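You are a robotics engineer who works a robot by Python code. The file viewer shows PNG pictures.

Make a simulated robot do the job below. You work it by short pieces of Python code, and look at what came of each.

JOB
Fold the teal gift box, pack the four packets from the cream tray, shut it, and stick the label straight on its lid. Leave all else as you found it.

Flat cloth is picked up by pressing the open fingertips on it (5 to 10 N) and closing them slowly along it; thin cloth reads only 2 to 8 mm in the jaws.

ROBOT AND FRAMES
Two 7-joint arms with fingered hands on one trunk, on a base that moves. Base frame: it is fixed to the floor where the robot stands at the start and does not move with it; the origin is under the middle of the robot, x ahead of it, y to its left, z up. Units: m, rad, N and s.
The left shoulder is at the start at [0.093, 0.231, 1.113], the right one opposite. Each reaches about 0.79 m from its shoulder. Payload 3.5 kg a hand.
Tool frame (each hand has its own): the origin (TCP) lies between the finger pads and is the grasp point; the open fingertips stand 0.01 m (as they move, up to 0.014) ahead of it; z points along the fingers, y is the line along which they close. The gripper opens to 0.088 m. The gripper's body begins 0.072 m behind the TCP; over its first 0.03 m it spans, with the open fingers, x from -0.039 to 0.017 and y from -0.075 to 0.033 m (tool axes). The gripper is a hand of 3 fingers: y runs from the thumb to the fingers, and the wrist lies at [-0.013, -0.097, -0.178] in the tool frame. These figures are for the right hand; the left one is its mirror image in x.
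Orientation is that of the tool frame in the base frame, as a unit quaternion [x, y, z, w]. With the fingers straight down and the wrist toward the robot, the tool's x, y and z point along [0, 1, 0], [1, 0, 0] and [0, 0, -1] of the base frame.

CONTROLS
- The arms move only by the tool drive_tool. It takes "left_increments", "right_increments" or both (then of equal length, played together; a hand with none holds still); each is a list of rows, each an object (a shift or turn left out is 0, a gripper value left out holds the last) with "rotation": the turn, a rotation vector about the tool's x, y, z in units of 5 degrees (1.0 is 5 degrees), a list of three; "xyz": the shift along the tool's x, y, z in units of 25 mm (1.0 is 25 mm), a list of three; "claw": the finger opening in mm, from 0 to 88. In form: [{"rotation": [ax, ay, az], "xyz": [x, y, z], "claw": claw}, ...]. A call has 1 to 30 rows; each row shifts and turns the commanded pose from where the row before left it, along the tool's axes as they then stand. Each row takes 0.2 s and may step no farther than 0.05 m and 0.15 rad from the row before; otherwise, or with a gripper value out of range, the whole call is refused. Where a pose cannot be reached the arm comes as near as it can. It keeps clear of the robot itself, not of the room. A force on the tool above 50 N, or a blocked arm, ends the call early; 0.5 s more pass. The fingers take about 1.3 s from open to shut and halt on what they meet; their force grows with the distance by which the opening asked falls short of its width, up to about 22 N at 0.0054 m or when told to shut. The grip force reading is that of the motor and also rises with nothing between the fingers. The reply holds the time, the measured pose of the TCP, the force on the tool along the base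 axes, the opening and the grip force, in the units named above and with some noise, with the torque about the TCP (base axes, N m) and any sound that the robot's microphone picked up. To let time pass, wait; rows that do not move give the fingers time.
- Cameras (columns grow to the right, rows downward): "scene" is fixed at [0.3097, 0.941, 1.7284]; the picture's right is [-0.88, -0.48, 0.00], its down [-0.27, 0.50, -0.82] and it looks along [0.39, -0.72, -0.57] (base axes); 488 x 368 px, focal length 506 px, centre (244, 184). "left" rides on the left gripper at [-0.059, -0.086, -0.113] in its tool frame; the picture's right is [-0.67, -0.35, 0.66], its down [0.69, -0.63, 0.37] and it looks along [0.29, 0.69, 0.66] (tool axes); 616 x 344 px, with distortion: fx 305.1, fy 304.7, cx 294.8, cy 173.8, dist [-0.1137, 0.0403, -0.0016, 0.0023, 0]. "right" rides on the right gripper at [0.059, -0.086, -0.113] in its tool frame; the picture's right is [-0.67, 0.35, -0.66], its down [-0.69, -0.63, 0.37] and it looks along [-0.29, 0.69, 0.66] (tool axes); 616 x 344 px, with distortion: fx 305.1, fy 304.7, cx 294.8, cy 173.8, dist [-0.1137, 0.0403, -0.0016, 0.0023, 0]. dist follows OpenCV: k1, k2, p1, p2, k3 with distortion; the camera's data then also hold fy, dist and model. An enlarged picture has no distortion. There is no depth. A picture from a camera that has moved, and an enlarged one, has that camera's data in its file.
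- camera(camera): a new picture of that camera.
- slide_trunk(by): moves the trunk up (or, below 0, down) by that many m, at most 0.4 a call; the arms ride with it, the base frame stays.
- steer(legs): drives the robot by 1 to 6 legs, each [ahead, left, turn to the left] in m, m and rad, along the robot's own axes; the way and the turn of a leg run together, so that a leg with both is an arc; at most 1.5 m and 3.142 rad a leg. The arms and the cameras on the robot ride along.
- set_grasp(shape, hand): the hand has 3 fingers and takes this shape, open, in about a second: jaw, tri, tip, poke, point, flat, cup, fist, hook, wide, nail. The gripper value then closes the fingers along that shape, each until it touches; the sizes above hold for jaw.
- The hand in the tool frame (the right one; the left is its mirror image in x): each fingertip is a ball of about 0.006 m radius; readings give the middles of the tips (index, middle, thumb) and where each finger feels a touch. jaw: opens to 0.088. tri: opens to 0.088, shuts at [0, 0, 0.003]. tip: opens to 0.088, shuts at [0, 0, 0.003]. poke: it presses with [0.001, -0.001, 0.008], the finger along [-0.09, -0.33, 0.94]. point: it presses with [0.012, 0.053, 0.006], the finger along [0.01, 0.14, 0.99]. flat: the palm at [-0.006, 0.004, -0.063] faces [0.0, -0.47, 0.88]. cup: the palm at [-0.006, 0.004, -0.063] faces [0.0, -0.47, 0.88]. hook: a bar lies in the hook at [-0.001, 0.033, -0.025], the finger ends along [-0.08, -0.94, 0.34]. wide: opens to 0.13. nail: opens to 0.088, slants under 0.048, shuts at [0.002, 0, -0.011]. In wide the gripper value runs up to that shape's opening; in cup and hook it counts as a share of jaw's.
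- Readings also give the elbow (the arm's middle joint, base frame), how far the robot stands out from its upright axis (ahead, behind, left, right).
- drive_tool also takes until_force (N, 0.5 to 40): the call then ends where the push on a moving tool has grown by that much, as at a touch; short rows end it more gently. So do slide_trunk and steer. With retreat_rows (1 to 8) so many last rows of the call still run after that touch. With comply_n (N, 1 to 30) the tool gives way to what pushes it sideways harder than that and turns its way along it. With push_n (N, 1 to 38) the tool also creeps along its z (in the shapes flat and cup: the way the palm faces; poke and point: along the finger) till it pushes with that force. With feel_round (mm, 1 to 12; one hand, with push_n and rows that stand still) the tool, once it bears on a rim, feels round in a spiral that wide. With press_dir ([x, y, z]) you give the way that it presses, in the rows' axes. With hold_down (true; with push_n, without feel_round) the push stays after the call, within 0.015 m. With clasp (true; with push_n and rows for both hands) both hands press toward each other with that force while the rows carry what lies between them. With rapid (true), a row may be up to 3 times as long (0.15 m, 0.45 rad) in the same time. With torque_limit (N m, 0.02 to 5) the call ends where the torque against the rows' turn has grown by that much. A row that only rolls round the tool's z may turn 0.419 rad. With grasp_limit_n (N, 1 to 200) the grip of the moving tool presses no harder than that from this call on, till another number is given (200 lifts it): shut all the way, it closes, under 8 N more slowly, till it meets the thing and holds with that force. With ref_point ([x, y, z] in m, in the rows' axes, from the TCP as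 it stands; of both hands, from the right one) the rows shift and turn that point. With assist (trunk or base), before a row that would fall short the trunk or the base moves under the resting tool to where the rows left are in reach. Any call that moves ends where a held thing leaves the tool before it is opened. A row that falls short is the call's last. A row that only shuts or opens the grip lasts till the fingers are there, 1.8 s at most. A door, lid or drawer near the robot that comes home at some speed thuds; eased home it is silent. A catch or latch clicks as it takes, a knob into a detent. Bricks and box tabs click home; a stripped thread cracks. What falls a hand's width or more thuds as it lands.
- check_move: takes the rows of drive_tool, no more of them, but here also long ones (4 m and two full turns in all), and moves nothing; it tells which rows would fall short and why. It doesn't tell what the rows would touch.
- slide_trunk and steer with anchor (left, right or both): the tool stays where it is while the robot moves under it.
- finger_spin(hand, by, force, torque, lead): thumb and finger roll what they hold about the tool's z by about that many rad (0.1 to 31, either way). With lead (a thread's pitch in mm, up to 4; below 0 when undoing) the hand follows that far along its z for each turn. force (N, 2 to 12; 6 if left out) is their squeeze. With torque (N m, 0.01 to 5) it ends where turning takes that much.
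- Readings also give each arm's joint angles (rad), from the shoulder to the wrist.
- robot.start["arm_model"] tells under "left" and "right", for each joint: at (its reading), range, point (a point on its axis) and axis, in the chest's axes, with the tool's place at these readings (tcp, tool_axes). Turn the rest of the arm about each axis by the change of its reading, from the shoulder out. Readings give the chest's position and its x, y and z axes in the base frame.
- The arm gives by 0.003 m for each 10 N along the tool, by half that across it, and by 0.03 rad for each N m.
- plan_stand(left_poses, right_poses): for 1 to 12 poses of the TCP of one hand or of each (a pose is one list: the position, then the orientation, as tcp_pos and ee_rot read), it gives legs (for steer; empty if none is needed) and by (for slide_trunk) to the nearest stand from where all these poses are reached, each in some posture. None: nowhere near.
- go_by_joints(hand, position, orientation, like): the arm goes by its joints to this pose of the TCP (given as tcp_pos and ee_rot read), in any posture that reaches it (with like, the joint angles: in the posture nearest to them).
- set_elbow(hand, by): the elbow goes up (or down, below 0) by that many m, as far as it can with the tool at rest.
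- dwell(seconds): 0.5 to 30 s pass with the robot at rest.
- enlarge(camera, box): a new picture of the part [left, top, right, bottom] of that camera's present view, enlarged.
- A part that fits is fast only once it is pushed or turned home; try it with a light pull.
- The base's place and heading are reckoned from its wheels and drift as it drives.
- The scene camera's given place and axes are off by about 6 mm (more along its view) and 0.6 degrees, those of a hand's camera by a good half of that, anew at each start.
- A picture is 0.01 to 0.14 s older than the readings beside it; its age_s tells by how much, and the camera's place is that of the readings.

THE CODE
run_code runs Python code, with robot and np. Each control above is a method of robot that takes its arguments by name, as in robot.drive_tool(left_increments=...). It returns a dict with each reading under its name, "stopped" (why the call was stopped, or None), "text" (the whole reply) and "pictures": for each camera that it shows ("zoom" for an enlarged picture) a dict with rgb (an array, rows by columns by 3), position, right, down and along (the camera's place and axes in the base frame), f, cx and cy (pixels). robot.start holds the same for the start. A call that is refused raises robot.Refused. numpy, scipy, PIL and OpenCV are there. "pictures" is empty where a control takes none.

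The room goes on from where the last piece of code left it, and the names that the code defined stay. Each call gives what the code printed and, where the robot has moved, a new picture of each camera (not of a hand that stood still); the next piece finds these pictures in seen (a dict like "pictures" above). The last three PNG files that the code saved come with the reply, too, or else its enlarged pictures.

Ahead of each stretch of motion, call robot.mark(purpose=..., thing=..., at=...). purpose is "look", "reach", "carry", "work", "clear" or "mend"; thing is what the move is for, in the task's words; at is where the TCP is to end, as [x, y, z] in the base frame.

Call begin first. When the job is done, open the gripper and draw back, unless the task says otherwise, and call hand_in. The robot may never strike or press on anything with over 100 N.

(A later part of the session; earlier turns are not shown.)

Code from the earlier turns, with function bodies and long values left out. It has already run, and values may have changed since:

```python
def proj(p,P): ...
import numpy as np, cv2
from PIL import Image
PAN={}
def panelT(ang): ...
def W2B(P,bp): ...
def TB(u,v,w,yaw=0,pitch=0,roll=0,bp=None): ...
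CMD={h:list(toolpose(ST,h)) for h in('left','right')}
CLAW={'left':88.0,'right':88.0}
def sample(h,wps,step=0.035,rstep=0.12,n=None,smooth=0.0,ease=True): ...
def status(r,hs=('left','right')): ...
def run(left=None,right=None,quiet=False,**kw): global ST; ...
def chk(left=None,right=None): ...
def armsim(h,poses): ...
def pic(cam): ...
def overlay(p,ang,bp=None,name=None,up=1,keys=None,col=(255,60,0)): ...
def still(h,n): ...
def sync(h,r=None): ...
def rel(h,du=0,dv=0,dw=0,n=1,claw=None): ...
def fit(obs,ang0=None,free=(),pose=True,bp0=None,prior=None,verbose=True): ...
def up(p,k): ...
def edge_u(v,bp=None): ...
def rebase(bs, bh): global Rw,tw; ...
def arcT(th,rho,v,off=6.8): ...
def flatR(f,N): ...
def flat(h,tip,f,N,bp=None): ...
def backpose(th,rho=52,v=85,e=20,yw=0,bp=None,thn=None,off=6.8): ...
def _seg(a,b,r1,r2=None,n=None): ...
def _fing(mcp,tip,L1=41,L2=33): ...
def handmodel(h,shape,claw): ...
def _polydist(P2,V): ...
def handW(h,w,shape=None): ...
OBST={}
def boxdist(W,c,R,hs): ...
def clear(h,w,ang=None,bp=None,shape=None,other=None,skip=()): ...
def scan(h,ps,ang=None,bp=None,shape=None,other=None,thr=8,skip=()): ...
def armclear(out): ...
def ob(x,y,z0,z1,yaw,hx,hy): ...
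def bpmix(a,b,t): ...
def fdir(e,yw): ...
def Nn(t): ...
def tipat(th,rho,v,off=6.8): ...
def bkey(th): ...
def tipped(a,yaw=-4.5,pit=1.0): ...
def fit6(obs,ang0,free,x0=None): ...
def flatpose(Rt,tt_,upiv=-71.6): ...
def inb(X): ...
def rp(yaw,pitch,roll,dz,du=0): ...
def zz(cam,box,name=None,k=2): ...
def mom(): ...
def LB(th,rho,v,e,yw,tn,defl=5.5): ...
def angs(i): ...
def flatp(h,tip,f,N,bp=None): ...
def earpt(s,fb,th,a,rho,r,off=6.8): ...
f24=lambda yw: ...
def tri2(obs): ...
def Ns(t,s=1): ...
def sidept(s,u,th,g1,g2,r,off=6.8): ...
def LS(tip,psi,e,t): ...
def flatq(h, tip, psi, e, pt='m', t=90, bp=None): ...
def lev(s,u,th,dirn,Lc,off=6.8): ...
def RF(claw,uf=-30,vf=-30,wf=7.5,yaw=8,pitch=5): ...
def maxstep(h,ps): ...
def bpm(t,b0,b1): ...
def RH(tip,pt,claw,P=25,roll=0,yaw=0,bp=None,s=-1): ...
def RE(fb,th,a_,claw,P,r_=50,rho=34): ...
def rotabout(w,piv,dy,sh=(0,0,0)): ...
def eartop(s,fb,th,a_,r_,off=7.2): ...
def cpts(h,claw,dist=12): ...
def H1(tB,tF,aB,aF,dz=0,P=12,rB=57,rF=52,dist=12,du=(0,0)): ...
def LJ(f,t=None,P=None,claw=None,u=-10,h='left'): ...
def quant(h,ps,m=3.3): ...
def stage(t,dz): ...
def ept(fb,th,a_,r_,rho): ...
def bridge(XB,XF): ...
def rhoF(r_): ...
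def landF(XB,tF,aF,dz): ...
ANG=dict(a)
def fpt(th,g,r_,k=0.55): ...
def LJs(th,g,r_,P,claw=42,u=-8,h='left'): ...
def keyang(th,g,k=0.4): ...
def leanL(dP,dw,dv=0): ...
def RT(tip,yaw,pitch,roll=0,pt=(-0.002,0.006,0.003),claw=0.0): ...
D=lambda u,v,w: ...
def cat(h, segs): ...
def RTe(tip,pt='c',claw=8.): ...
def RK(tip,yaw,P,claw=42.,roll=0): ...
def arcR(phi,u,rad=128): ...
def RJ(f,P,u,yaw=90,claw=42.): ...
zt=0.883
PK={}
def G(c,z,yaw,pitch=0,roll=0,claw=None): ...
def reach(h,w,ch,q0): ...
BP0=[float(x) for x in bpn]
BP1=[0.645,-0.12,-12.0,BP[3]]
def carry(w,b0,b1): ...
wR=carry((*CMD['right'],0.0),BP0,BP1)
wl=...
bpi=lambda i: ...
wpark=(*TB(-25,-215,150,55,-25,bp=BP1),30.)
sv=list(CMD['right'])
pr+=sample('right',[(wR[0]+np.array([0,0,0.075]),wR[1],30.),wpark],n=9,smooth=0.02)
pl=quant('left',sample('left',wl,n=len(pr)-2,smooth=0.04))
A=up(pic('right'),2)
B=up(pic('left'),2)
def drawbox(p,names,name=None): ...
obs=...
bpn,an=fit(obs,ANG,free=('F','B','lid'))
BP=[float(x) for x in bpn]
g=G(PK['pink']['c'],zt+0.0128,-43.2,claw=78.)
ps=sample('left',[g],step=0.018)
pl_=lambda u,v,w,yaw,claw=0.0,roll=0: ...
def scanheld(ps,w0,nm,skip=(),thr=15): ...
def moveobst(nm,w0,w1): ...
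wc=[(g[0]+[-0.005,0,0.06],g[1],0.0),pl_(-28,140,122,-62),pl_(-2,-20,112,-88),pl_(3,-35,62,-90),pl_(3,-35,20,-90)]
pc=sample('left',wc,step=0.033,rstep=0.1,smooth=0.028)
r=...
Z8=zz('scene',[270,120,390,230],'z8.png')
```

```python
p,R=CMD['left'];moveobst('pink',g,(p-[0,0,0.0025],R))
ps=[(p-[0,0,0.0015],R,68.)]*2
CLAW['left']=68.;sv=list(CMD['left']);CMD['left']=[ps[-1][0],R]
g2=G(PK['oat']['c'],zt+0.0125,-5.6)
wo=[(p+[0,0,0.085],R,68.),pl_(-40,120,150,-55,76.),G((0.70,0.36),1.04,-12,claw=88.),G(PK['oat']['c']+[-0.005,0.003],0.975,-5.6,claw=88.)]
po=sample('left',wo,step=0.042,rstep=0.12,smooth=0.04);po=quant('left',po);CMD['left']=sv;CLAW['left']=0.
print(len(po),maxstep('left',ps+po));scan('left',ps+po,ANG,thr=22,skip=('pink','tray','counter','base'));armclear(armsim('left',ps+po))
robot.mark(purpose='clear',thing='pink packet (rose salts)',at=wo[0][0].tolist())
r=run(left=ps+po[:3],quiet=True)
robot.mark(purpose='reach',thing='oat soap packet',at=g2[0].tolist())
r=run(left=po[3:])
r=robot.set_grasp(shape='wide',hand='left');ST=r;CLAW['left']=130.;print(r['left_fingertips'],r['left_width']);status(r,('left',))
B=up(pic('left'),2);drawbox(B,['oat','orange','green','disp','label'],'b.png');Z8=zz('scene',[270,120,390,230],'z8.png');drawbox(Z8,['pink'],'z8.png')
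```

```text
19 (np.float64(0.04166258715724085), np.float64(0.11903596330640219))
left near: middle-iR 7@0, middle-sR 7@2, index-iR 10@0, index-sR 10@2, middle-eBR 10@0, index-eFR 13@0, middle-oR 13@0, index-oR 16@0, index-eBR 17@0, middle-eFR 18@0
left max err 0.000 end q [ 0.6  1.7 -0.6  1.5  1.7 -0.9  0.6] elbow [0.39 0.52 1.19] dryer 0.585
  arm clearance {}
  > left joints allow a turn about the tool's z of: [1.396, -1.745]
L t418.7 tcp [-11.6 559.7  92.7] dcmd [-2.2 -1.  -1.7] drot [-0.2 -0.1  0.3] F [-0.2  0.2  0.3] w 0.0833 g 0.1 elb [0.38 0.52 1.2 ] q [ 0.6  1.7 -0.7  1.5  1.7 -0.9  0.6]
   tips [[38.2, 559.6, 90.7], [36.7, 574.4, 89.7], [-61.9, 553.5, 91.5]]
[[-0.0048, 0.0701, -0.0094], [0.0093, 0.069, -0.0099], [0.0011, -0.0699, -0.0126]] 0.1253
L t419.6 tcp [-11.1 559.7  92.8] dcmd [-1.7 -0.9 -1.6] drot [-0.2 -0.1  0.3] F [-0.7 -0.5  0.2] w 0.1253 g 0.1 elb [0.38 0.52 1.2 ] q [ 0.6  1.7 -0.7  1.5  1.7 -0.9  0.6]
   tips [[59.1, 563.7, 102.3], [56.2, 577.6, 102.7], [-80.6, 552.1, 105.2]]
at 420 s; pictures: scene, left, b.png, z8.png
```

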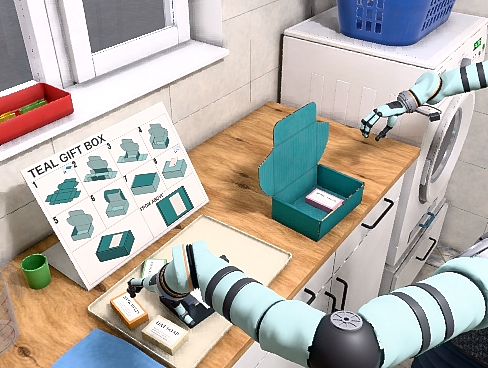

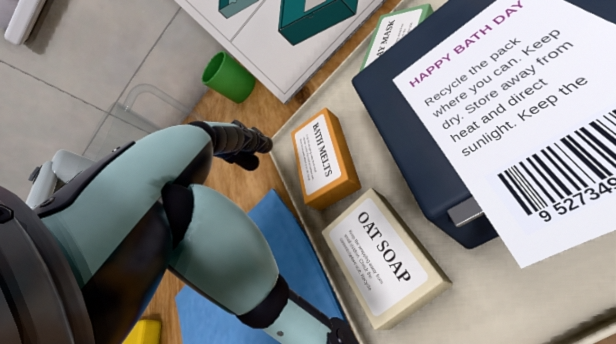

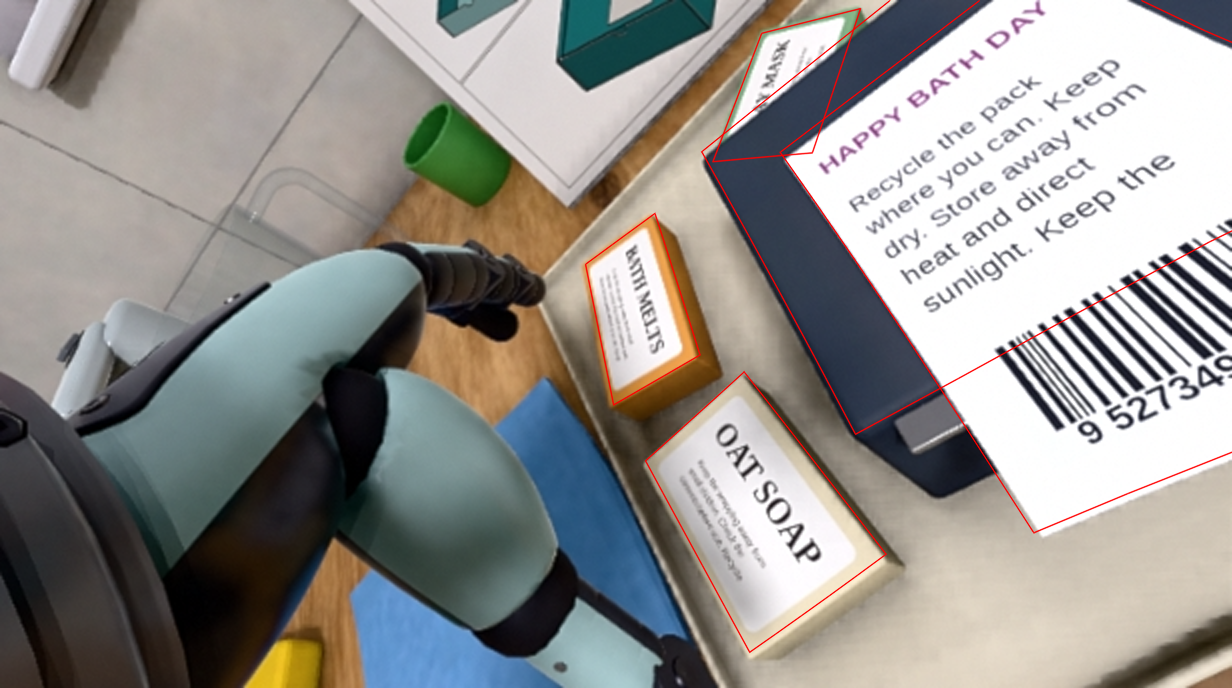

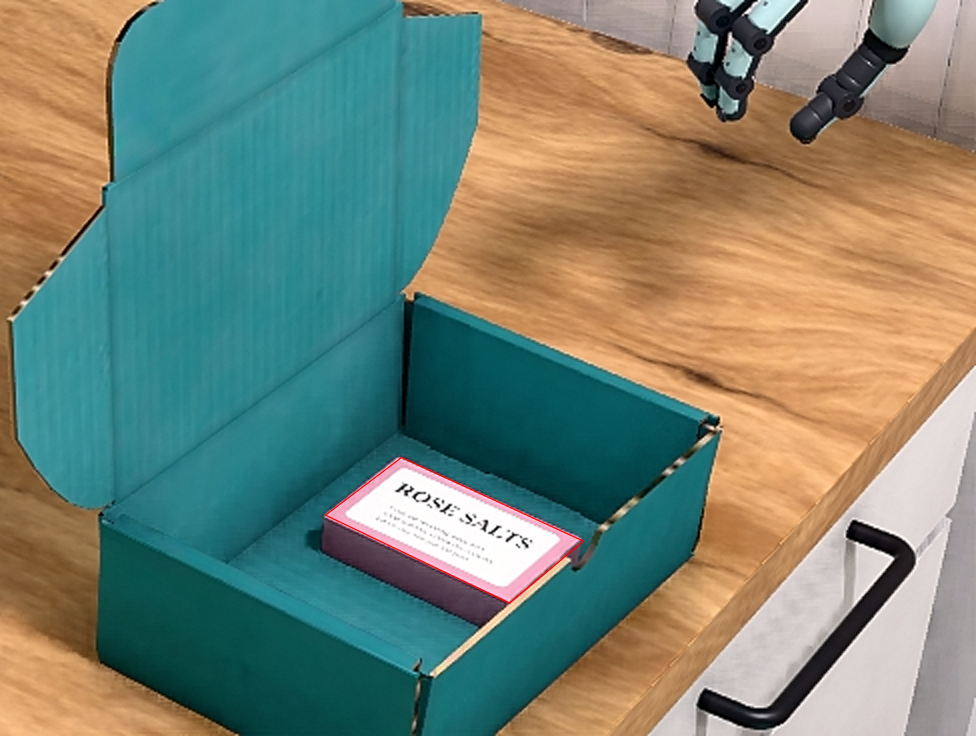

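```python
LB0=B;LB1=zz('left',[400,120,616,300],'c.png')
sync('left')
g=G(PK['oat']['c']+[-0.0005,0],zt+0.012,-5.6,claw=92.)
ps=sample('left',[g],step=0.018);ps=[(w[0],w[1],max(92.,130-13*(i+1))) for i,w in enumerate(ps)]
scan('left',ps,None,thr=14,skip=('tray','counter'))
robot.mark(purpose='reach',thing='oat soap packet',at=g[0].tolist())
r=run(left=ps);print(r['left_fingertips'])
r=run(left=[(g[0],g[1],0.0)]*3,grasp_limit_n=10)
wc=[(g[0]+[-0.003,0.003,0.115],g[1],0.0),G((0.66,0.25),1.03,-10,claw=0.),pl_(-12,70,125,0),pl_(3,34,95,0),pl_(3,34,20,0)]
pc=sample('left',wc,step=0.038,rstep=0.1,smooth=0.03);print(len(pc))
scan('left',[(w[0],w[1],80.) for w in pc],ANG,thr=18,skip=('oat','tray','counter'));scanheld(pc,g,'oat',skip=('counter',),thr=25);armclear(armsim('left',pc));chk(left=pc)
```

```text
left near: thumb-oat 3@5, index-oat 5@4, middle-oat 5@4, index-orange 5@5, middle-orange 8@5
  > left joints allow a turn about the tool's z of: [1.222, -1.92]
L t421.3 tcp [ -6.6 560.2  14.4] dcmd [-2.2  1.5  0. ] drot [ 0.1  0.2 -0.3] F [-0.5 -0.1  0.5] w 0.0958 g 0.0 elb [0.4  0.52 1.15] q [ 0.6  1.6 -0.7  1.5  1.6 -0.8  0.6]
   tips [[44.5, 560.8, 11.9], [44.2, 574.2, 13.0], [-57.6, 554.4, 14.1]]
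[[-0.0052, 0.0508, 0.0022], [0.0082, 0.052, 0.0011], [0.0, -0.0514, 0.0005]]
  > left_mean force: [0.41, 0.02, 0.43]
  > left_touch: [[-0.0058, 0.036, -0.0117], [0.0093, 0.0355, 0.0035], [0.0003, -0.0443, -0.0098]]
  > right_mean force: [-0.19, 0.1, 0.16]
  > left joints allow a turn about the tool's z of: [1.222, -1.92]
L t422.6 tcp [ -6.4 560.1  14.7] dcmd [-2.   1.4  0.3] drot [ 0.1  0.1 -0.3] F [-1.1 -1.3  0.4] w 0.0765 g 9.7 elb [0.39 0.52 1.15] q [ 0.6  1.6 -0.7  1.5  1.6 -0.8  0.6]
   tips [[41.0, 560.6, 11.9], [33.1, 574.4, 10.8], [-55.7, 554.7, 13.9]]
21
left near: middle-base 10@20, index-base 11@20, middle-B 11@20, thumb-base 11@20, middle-lid 12@19, index-B 14@20, index-orange 15@0, index-lid 15@19
held oat {'tray': (10, 0), 'disp': (21, 0), 'orange': (21, 0), 'base': (7, 20), 'pink': (15, 20)}
left max err 0.000 end q [ 1.3  0.5 -1.2  1.6  1.2 -1.7  1.9] elbow [0.53 0.23 1.08] dryer 0.577
  arm clearance {}
21 rows; every row is in reach
left fingertips at the last pose, as now bent (base frame): [[0.698, -0.102, 0.896], [0.695, -0.087, 0.896], [0.604, -0.076, 0.898]]
at 423 s; pictures: scene, left, c.png
```

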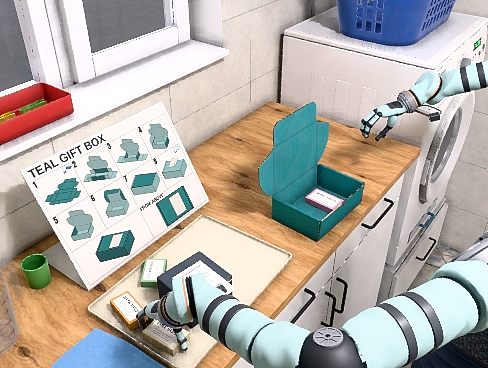

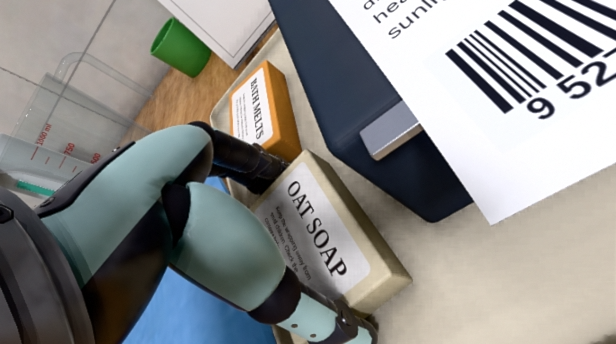

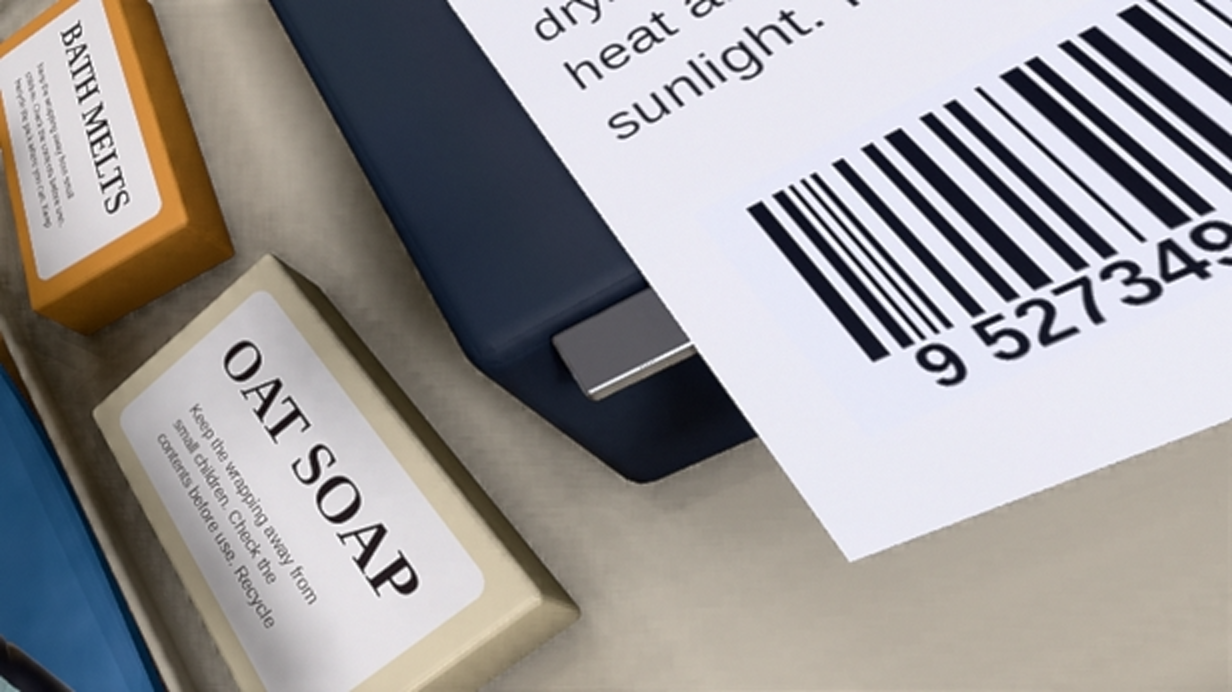

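```python
robot.mark(purpose='carry',thing='oat soap packet',at=pl_(3,34,14,0)[0].tolist())
r=run(left=pc[:1]);print(r['left_fingertips'])
B=up(pic('left'),2);Image.fromarray(B['rgb']).save('b.png');Zo=zz('scene',[120,280,210,368],'c.png')
```

```text
> left_touch: [[-0.0056, 0.0372, -0.0099], [0.0085, 0.037, 0.0032], [-0.0008, -0.0428, -0.0103]]
  > left joints allow a turn about the tool's z of: [1.222, -1.92]
L t423.3 tcp [ -7.7 561.2  39.3] dcmd [-2.7  2.   3.1] drot [ 0.2  0.2 -0.3] F [ 0.1 -0.5 -0.7] w 0.077 g 10.0 elb [0.39 0.52 1.17] q [ 0.6  1.6 -0.7  1.5  1.6 -0.8  0.6]
   tips [[38.7, 561.0, 36.2], [31.7, 575.5, 35.4], [-56.5, 555.6, 39.5]]
[[-0.0055, 0.0461, 0.0029], [0.0097, 0.0408, 0.0038], [0.0, -0.0491, -0.0001]]
at 423 s; pictures: scene, left, b.png, c.png
```

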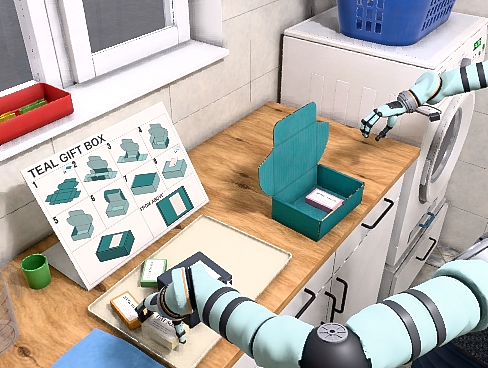

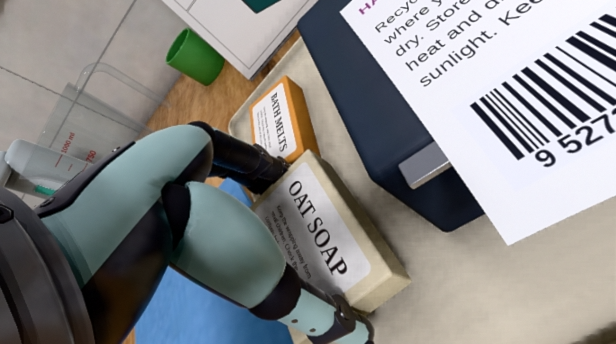

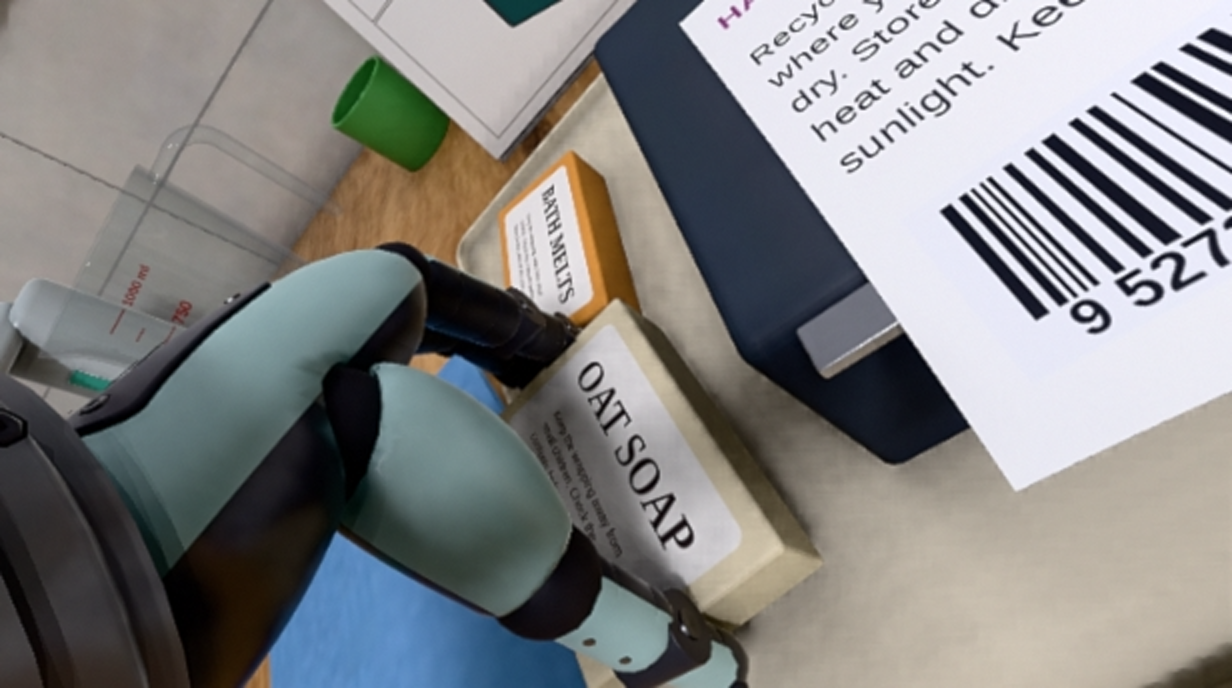

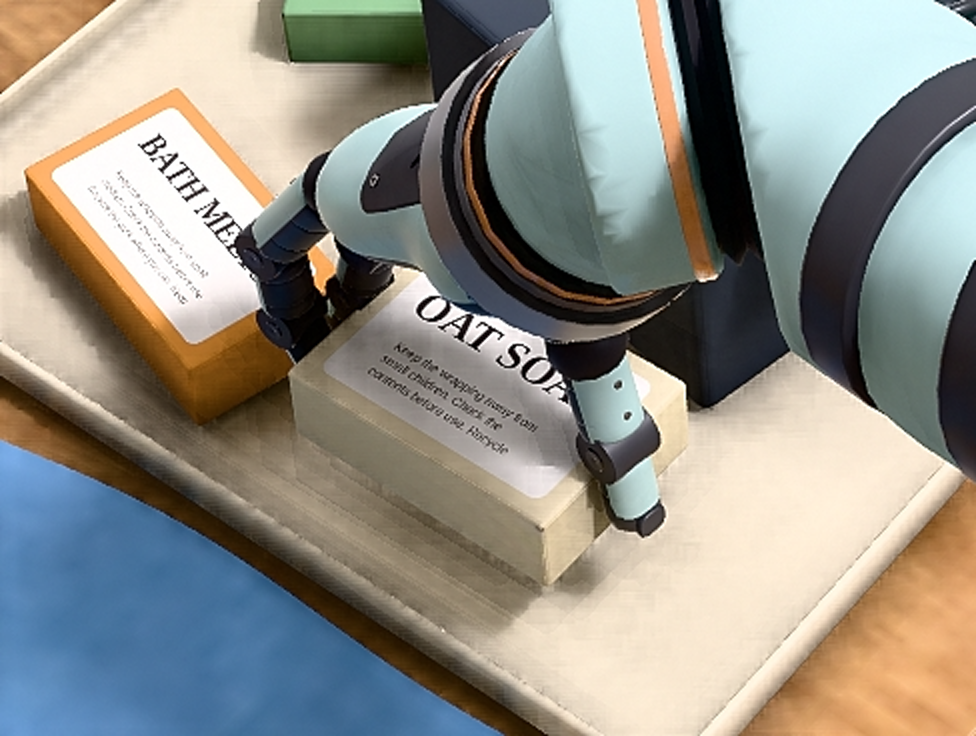

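```python
r=run(left=pc[1:])
if not r['stopped']:
    r=run(left=rel('left',dw=-10,n=4),until_force=3)
Z8=zz('scene',[270,120,390,230],'z8.png')
```

```text
> left_touch: [[-0.0066, 0.0371, -0.0084], [0.0097, 0.0369, 0.003], [0.0, -0.044, -0.0088]]
  > left joints allow a turn about the tool's z of: [2.269, -0.873]
L t428.5 tcp [ 1.5 35.3 17.4] dcmd [-1.5  1.3 -2.6] drot [ 0.1 -0.1 -0.1] F [-0.7  0.4 -0.5] w 0.077 g 9.8 elb [0.53 0.23 1.08] q [ 1.3  0.5 -1.1  1.6  1.2 -1.8  1.9]
   tips [[47.6, 30.8, 13.5], [42.3, 45.0, 13.6], [-47.5, 35.3, 15.3]]
STOPPED: stopped in row 4 (left hand): the force on the tool changed by as much as was asked; the commanded pose now lies on the row's line, as far along as the tool got
  > left_touch: [[-0.006, 0.0379, -0.008], [0.0089, 0.0366, 0.0034], [-0.0005, -0.0428, -0.0091]]
  > left joints allow a turn about the tool's z of: [2.269, -0.873]
  > stopped in row 4 (left hand): the force on the tool changed by as much as was asked; the commanded pose now lies on the row's line, as far along as the tool got
L t429.7 tcp [-0.4 34.7 15.2] dcmd [-3.4  0.7  5.2] drot [ 0.1 -0.1 -0.1] F [-0.9 -0.2  0.6] w 0.077 g 9.8 elb [0.53 0.23 1.08] q [ 1.3  0.5 -1.1  1.6  1.2 -1.8  1.9]
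   tips [[45.7, 30.2, 11.3], [40.4, 44.4, 11.4], [-49.3, 35.1, 13.0]]
at 430 s; pictures: scene, left, z8.png
```

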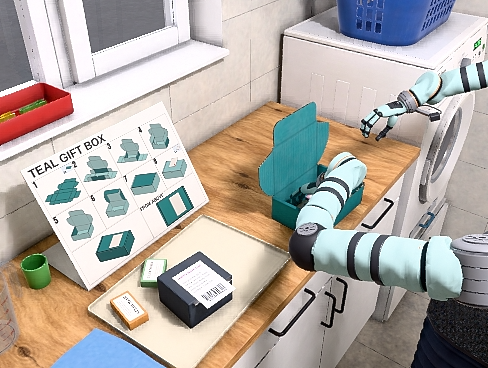

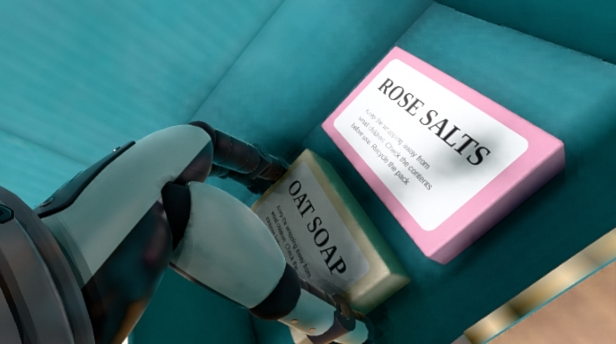

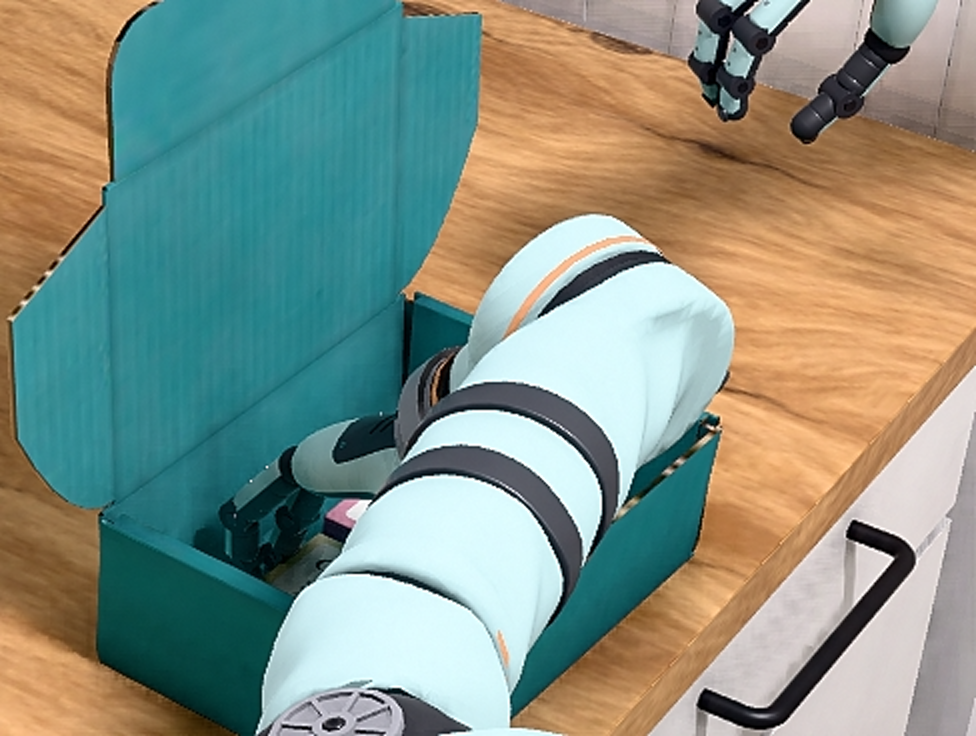

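```python
def release_and_go(nm,gp,open_to,wps,dz=0.001,lift=0.085,purpose_thing=None,step=0.042):
    p,R=CMD['left'];moveobst(nm,gp,(p-[0,0,dz],R))
    ps=[(p-[0,0,dz],R,open_to)]*2
    segs=[([ (ps[0][0],R,open_to)],dict(n=1)),([(p+[0,0,lift],R,open_to)]+wps,dict(step=step,rstep=0.12,smooth=0.035))]
    po=cat('left',segs)[1:]
    cl=CLAW['left'];CLAW['left']=open_to;po=quant('left',po);CLAW['left']=cl
    print(len(po),maxstep('left',ps+po));scan('left',ps+po,ANG,thr=18,skip=(nm,'tray','counter','base'));armclear(armsim('left',ps+po))
    return ps,po
g3=G(PK['orange']['c'],zt+0.012,-21.6,0,8,claw=98.)
print('z axis',g3[1][:,2].round(2))
ps,po=release_and_go('oat',g,93.,[pl_(-25,140,150,-4,93.),G((0.75,0.33),1.05,-18,0,8,claw=98.),G(PK['orange']['c']+[-0.003,0.0],0.975,-21.6,0,8,claw=98.)],dz=0.0005)
chk(left=ps+po+[g3])
```

```text
z axis [ 0.05  0.13 -0.99]
18 (np.float64(0.03957638265051059), np.float64(0.022566942982222137))
left near: thumb-F 12@0, middle-B 13@0, index-B 14@0, middle-lid 15@2
left max err 0.000 end q [ 1.1  1.2 -0.6  0.9  1.7 -1.2 -0. ] elbow [0.48 0.43 1.13] dryer 0.578
  arm clearance {}
21 rows; every row is in reach
left fingertips at the last pose, as now bent (base frame): [[0.909, 0.388, 0.891], [0.91, 0.402, 0.893], [0.823, 0.427, 0.893]]
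at 430 s; pictures: scene
```

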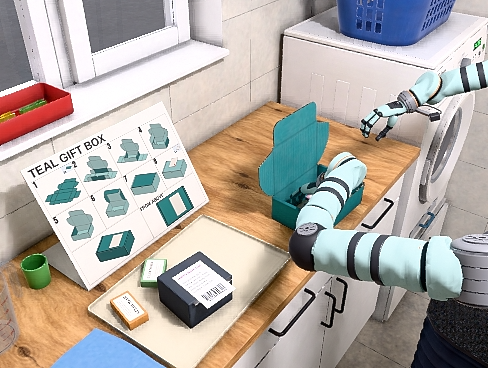

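```python
robot.mark(purpose='clear',thing='oat soap packet',at=po[2][0].tolist())
r=run(left=ps+po[:3],quiet=True)
robot.mark(purpose='reach',thing='orange packet (bath melts)',at=g3[0].tolist())
pd=cat('left',[([po[-1]],dict(n=1)),([g3],dict(step=0.022))])[1:]
r=run(left=po[3:]+pd)
B=up(pic('left'),2);drawbox(B,['orange'],'b.png')
r=run(left=[(g3[0],g3[1],0.0)]*3,grasp_limit_n=10);print(r['left_fingertips'])
Z8=zz('scene',[270,120,390,230],'z8.png');drawbox(Z8,['pink','oat'],'z8.png');Zo=zz('scene',[95,260,185,350],'c.png')
```

```text
> left joints allow a turn about the tool's z of: [0.175, -1.571]
L t437.9 tcp [105.1 564.5  15. ] dcmd [ 2.1 -0.6  0.6] drot [-0.1  0.   0.1] F [ 0.8 -0.5  0.2] w 0.0958 g 0.0 elb [0.48 0.42 1.09] q [ 0.9  1.1 -0.6  0.8  1.6 -1.  -0.1]
   tips [[156.6, 551.1, 13.3], [161.0, 564.7, 14.8], [49.8, 573.3, 16.8]]
  > left_mean force: [0.23, 0.09, 0.63]
  > left_touch: [[-0.0063, 0.0374, -0.0124], [0.0088, 0.0364, 0.0024], [-0.0008, -0.048, -0.0109]]
  > right_mean force: [0.11, 0.4, -0.02]
  > left joints allow a turn about the tool's z of: [0.175, -1.571]
L t439.2 tcp [105.  564.2  15.3] dcmd [ 2.  -0.9  0.9] drot [-0.1  0.   0.1] F [ 0.7 -0.5 -0.1] w 0.0874 g 9.2 elb [0.48 0.42 1.09] q [ 0.9  1.1 -0.6  0.8  1.6 -1.  -0.1]
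   tips [[152.8, 552.1, 11.8], [147.2, 567.2, 13.4], [49.3, 572.1, 16.5]]
[[-0.0049, 0.0491, 0.0028], [0.0092, 0.0412, 0.0031], [-0.0008, -0.0562, -0.0014]]
at 439 s; pictures: scene, left, b.png, z8.png, c.png
```

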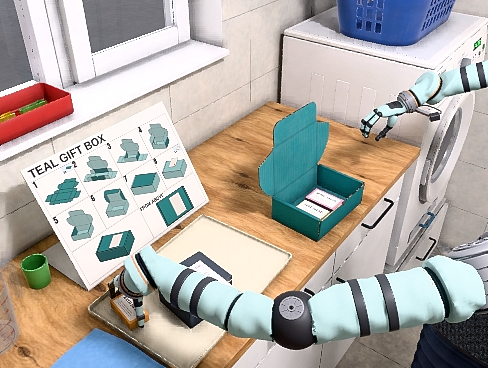

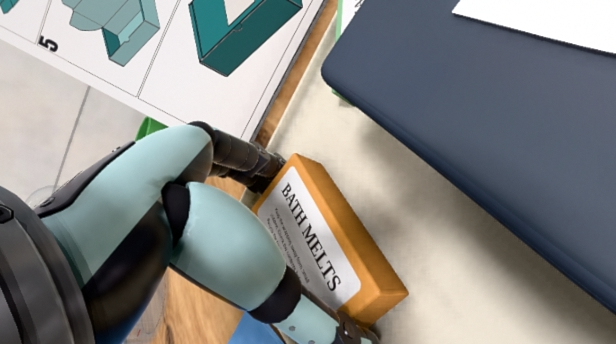

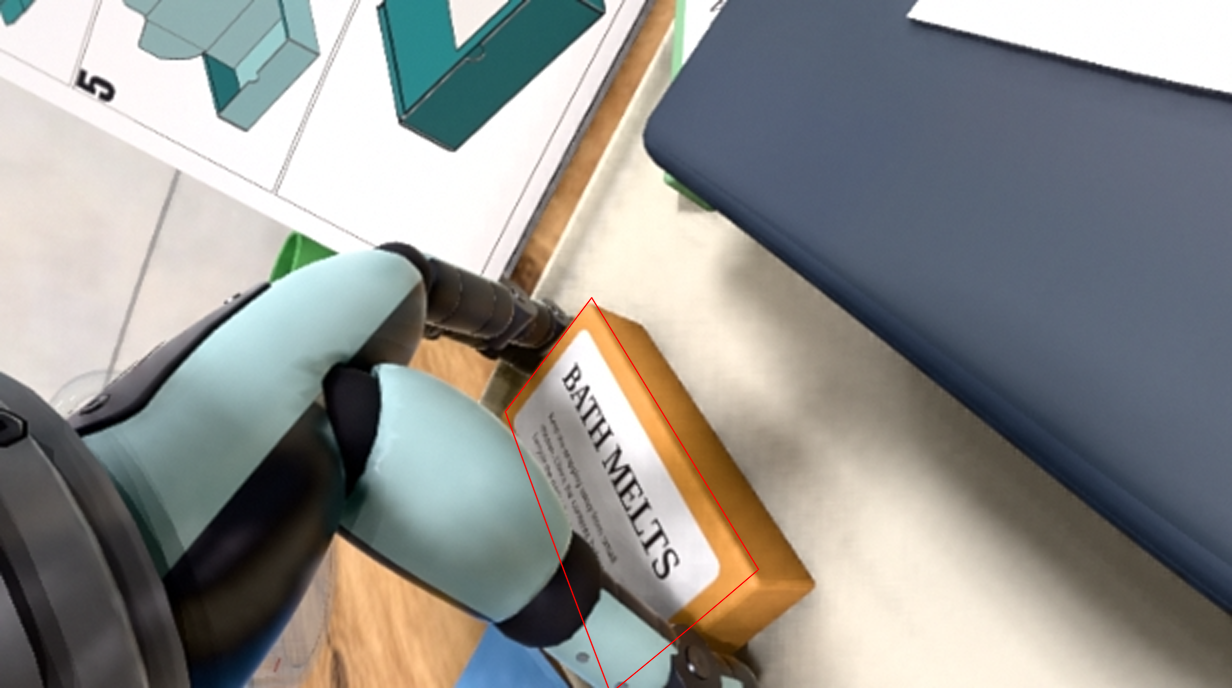

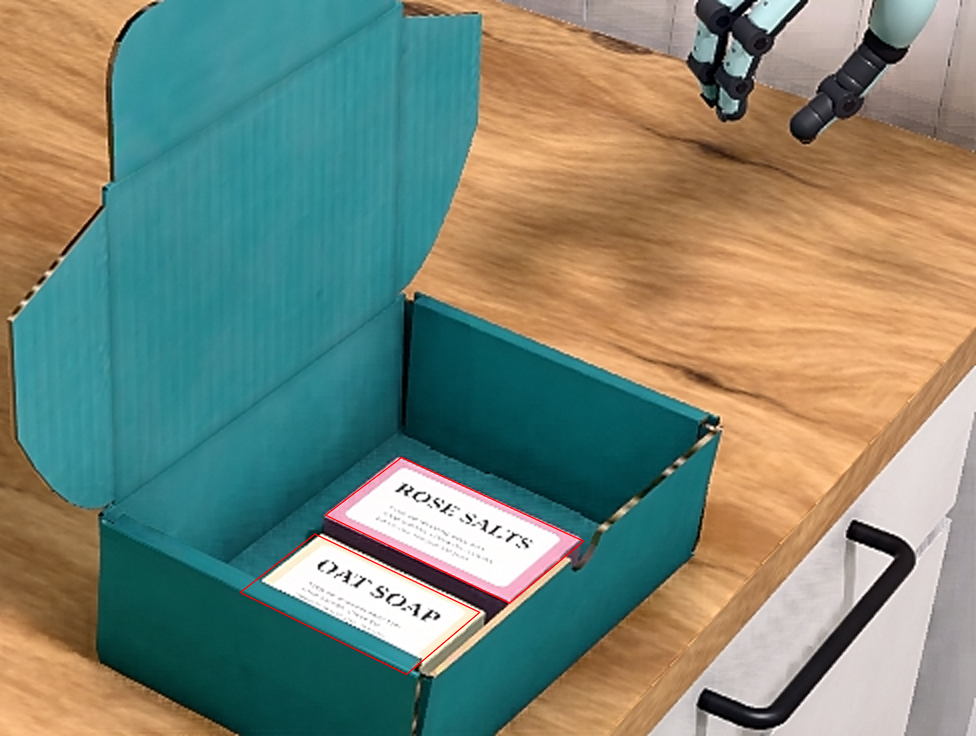

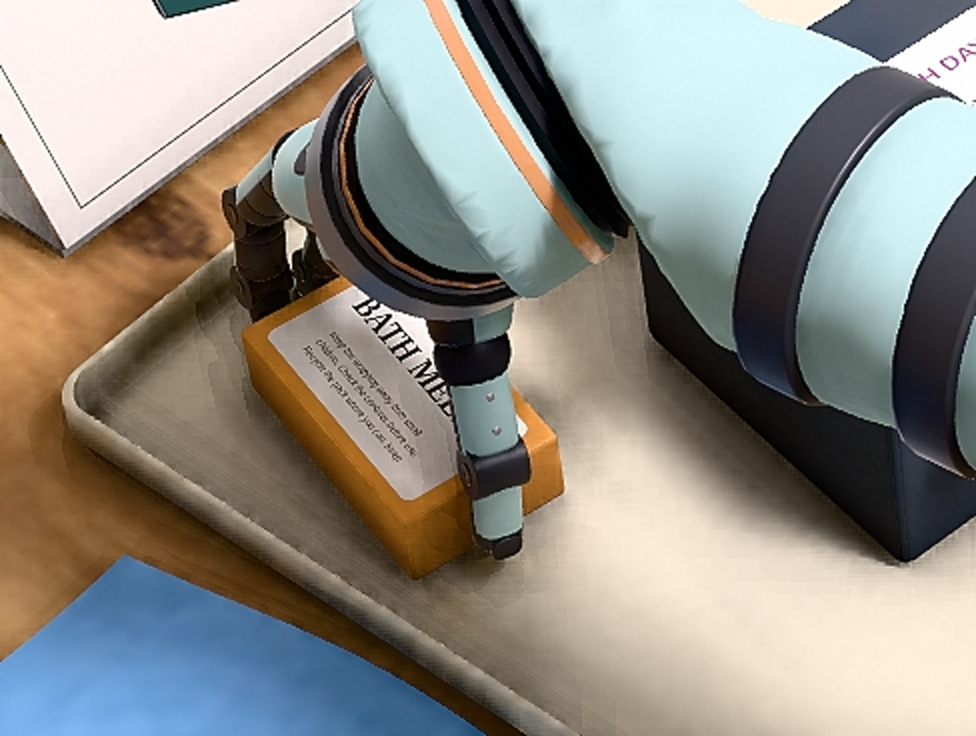

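```python
g=g3
c,Rr,hs=OBST['orange'];OBST['orange']=(c-g[1][:,1]*0.0035,Rr,hs)
wc=[(g[0]+[-0.003,0.003,0.115],g[1],0.0),G((0.70,0.25),1.04,-16,0,8,claw=0.),pl_(-12,50,128,0,roll=8),pl_(5,-35,102,0,roll=8),pl_(5,-35,43,0,roll=8)]
pc=sample('left',wc,step=0.038,rstep=0.1,smooth=0.03);print(len(pc))
scan('left',[(w[0],w[1],88.) for w in pc],ANG,thr=18,skip=('orange','tray','counter'),other=handW('right',[*CMD['right'],30]));scanheld(pc,g,'orange',skip=('counter',),thr=22);armclear(armsim('left',pc))
robot.mark(purpose='carry',thing='orange packet (bath melts)',at=pl_(5,-35,35,0)[0].tolist())
r=run(left=pc[:2])
if not r['stopped'] and r['left_width']>0.075 and sum(t is not None for t in [1])>0:
    r=run(left=pc[2:])
    if not r['stopped']:
        r=run(left=rel('left',dw=-14,n=5),until_force=3)
Z8=zz('scene',[270,120,390,230],'z8.png')
```

```text
23
left near: middle-lid 10@22, middle-B 10@22, index-B 13@22, index-lid 13@22, thumb-pink 16@22, index-pink 16@22, middle-pink 17@22
held orange {'tray': (10, 0), 'pink': (11, 22)}
left max err 0.000 end q [ 1.5  0.3 -1.3  1.3  1.3 -1.8  1.9] elbow [0.52 0.14 1.12] dryer 0.483
  arm clearance {}
  > left_touch: [[-0.0064, 0.0376, -0.0107], [0.0087, 0.0381, 0.0034], [-0.0009, -0.047, -0.0096]]
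  > left joints allow a turn about the tool's z of: [0.349, -1.745]
L t440.2 tcp [104.3 565.7  72.1] dcmd [ 3.2 -0.6 -0.6] drot [-0.2 -0.   0.2] F [-0.1  0.2  0.2] w 0.0853 g 9.9 elb [0.48 0.43 1.12] q [ 1.   1.2 -0.6  0.8  1.7 -1.2 -0. ]
   tips [[150.3, 554.5, 68.3], [147.4, 568.3, 71.3], [51.5, 574.3, 71.5]]
  > left_touch: [[-0.0052, 0.038, -0.0091], [0.0094, 0.0379, 0.0031], [-0.0006, -0.0468, -0.0093]]
  > left joints allow a turn about the tool's z of: [1.92, -0.873]
L t445.6 tcp [  6.4 -32.   43.9] dcmd [1.4 3.  0.9] drot [ 0.   0.2 -0.3] F [-0.2 -0.  -0.8] w 0.0852 g 9.7 elb [0.52 0.14 1.11] q [ 1.5  0.3 -1.2  1.3  1.3 -1.9  1.9]
   tips [[53.5, -36.1, 39.8], [48.5, -22.9, 42.9], [-45.6, -32.0, 44.2]]
STOPPED: stopped in row 5 (left hand): the force on the tool changed by as much as was asked; the commanded pose now lies on the row's line, as far along as the tool got
  > left_touch: [[-0.0047, 0.038, -0.0107], [0.0088, 0.0372, 0.0032], [0.0008, -0.0478, -0.0079]]
  > left joints allow a turn about the tool's z of: [1.92, -0.873]
  > stopped in row 5 (left hand): the force on the tool changed by as much as was asked; the commanded pose now lies on the row's line, as far along as the tool got
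L t447.1 tcp [  5.8 -33.1  36.2] dcmd [0.8 1.9 7.2] drot [-0.1  0.3 -0.3] F [ 0.  -0.2  1.6] w 0.0852 g 10.0 elb [0.51 0.14 1.1 ] q [ 1.5  0.3 -1.2  1.3  1.3 -1.9  1.9]
   tips [[53.2, -37.2, 32.3], [48.0, -24.0, 35.2], [-46.2, -33.1, 36.5]]
at 447 s; pictures: scene, left, z8.png
```

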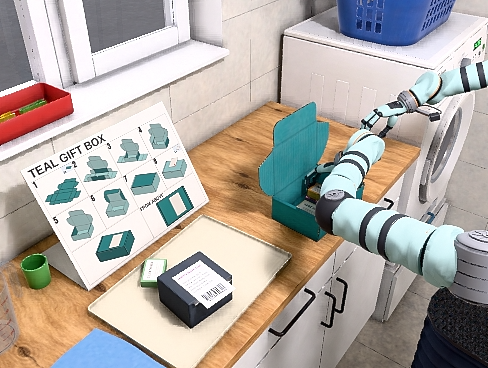

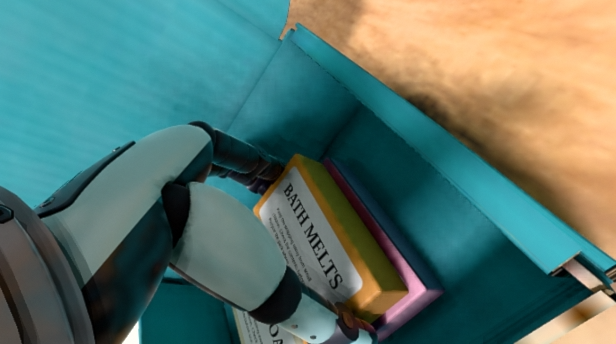

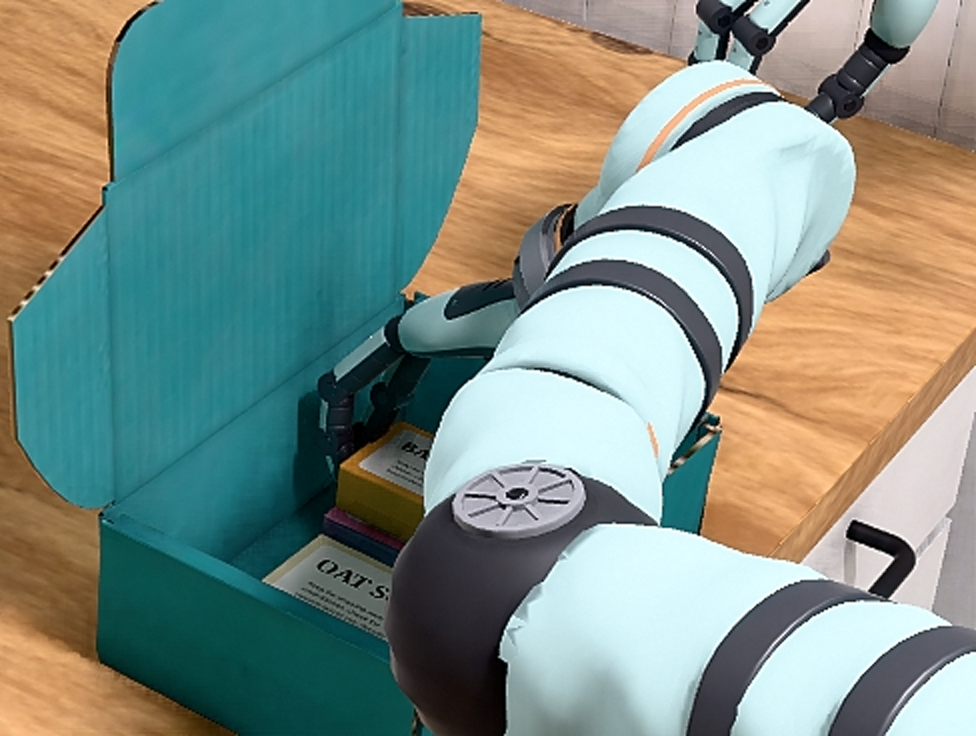

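```python
g4=G(PK['green']['c']+[-0.0008,-0.0004],zt+0.013,28.3,claw=61.)
ps,po=release_and_go('orange',g,99.,[pl_(-25,110,160,6,85.),G((0.80,0.22),1.04,18,claw=68.),G(PK['green']['c']+[-0.002,-0.001],0.95,28.3,claw=61.)],dz=0.0,lift=0.07)
scan('left',[g4],None,thr=25,skip=('counter',));chk(left=ps+po+[g4])
robot.mark(purpose='clear',thing='orange packet (bath melts)',at=po[2][0].tolist())
r=run(left=ps+po[:2],quiet=True)
robot.mark(purpose='reach',thing='green packet (clay mask)',at=g4[0].tolist())
r=run(left=po[2:]);print(r['left_fingertips'])
B=up(pic('left'),2);drawbox(B,['green','disp'],'b.png');Z8=zz('scene',[270,120,390,230],'z8.png');Zo=zz('scene',[110,220,210,310],'c.png')
```

```text
17 (np.float64(0.03937279937077399), np.float64(0.060645843383372734))
left near: index-B 6@0, middle-B 6@0, middle-lid 8@0, thumb-pink 10@0, index-lid 10@2, index-pink 14@0, middle-pink 15@0, thumb-F 17@0
left max err 0.000 end q [ 1.3  1.  -1.   0.9  1.3 -1.4  1.5] elbow [0.53 0.36 1.13] dryer 0.486
  arm clearance {}
left near: middle-tray -8@0, index-tray -7@0, thumb-tray -7@0, middle-green 5@0, index-green 5@0, thumb-green 6@0
20 rows; every row is in reach
left fingertips at the last pose, as now bent (base frame): [[0.927, 0.31, 0.894], [0.917, 0.319, 0.894], [0.838, 0.267, 0.897]]
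  > left joints allow a turn about the tool's z of: [1.222, -0.524]
L t453.5 tcp [145.  452.9  68.7] dcmd [-0.6 -1.8 -0.7] drot [0.3 0.1 0.3] F [-0.  -0.4 -0.7] w 0.0616 g 0.1 elb [0.52 0.36 1.13] q [ 1.2  1.  -0.8  0.9  1.2 -1.5  1.5]
   tips [[176.6, 473.4, 64.3], [166.3, 483.8, 65.0], [116.8, 428.8, 64.9]]
[[-0.0053, 0.0373, 0.0044], [0.0093, 0.0363, 0.0038], [0.0003, -0.0371, 0.0037]]
at 454 s; pictures: scene, left, b.png, z8.png, c.png
```

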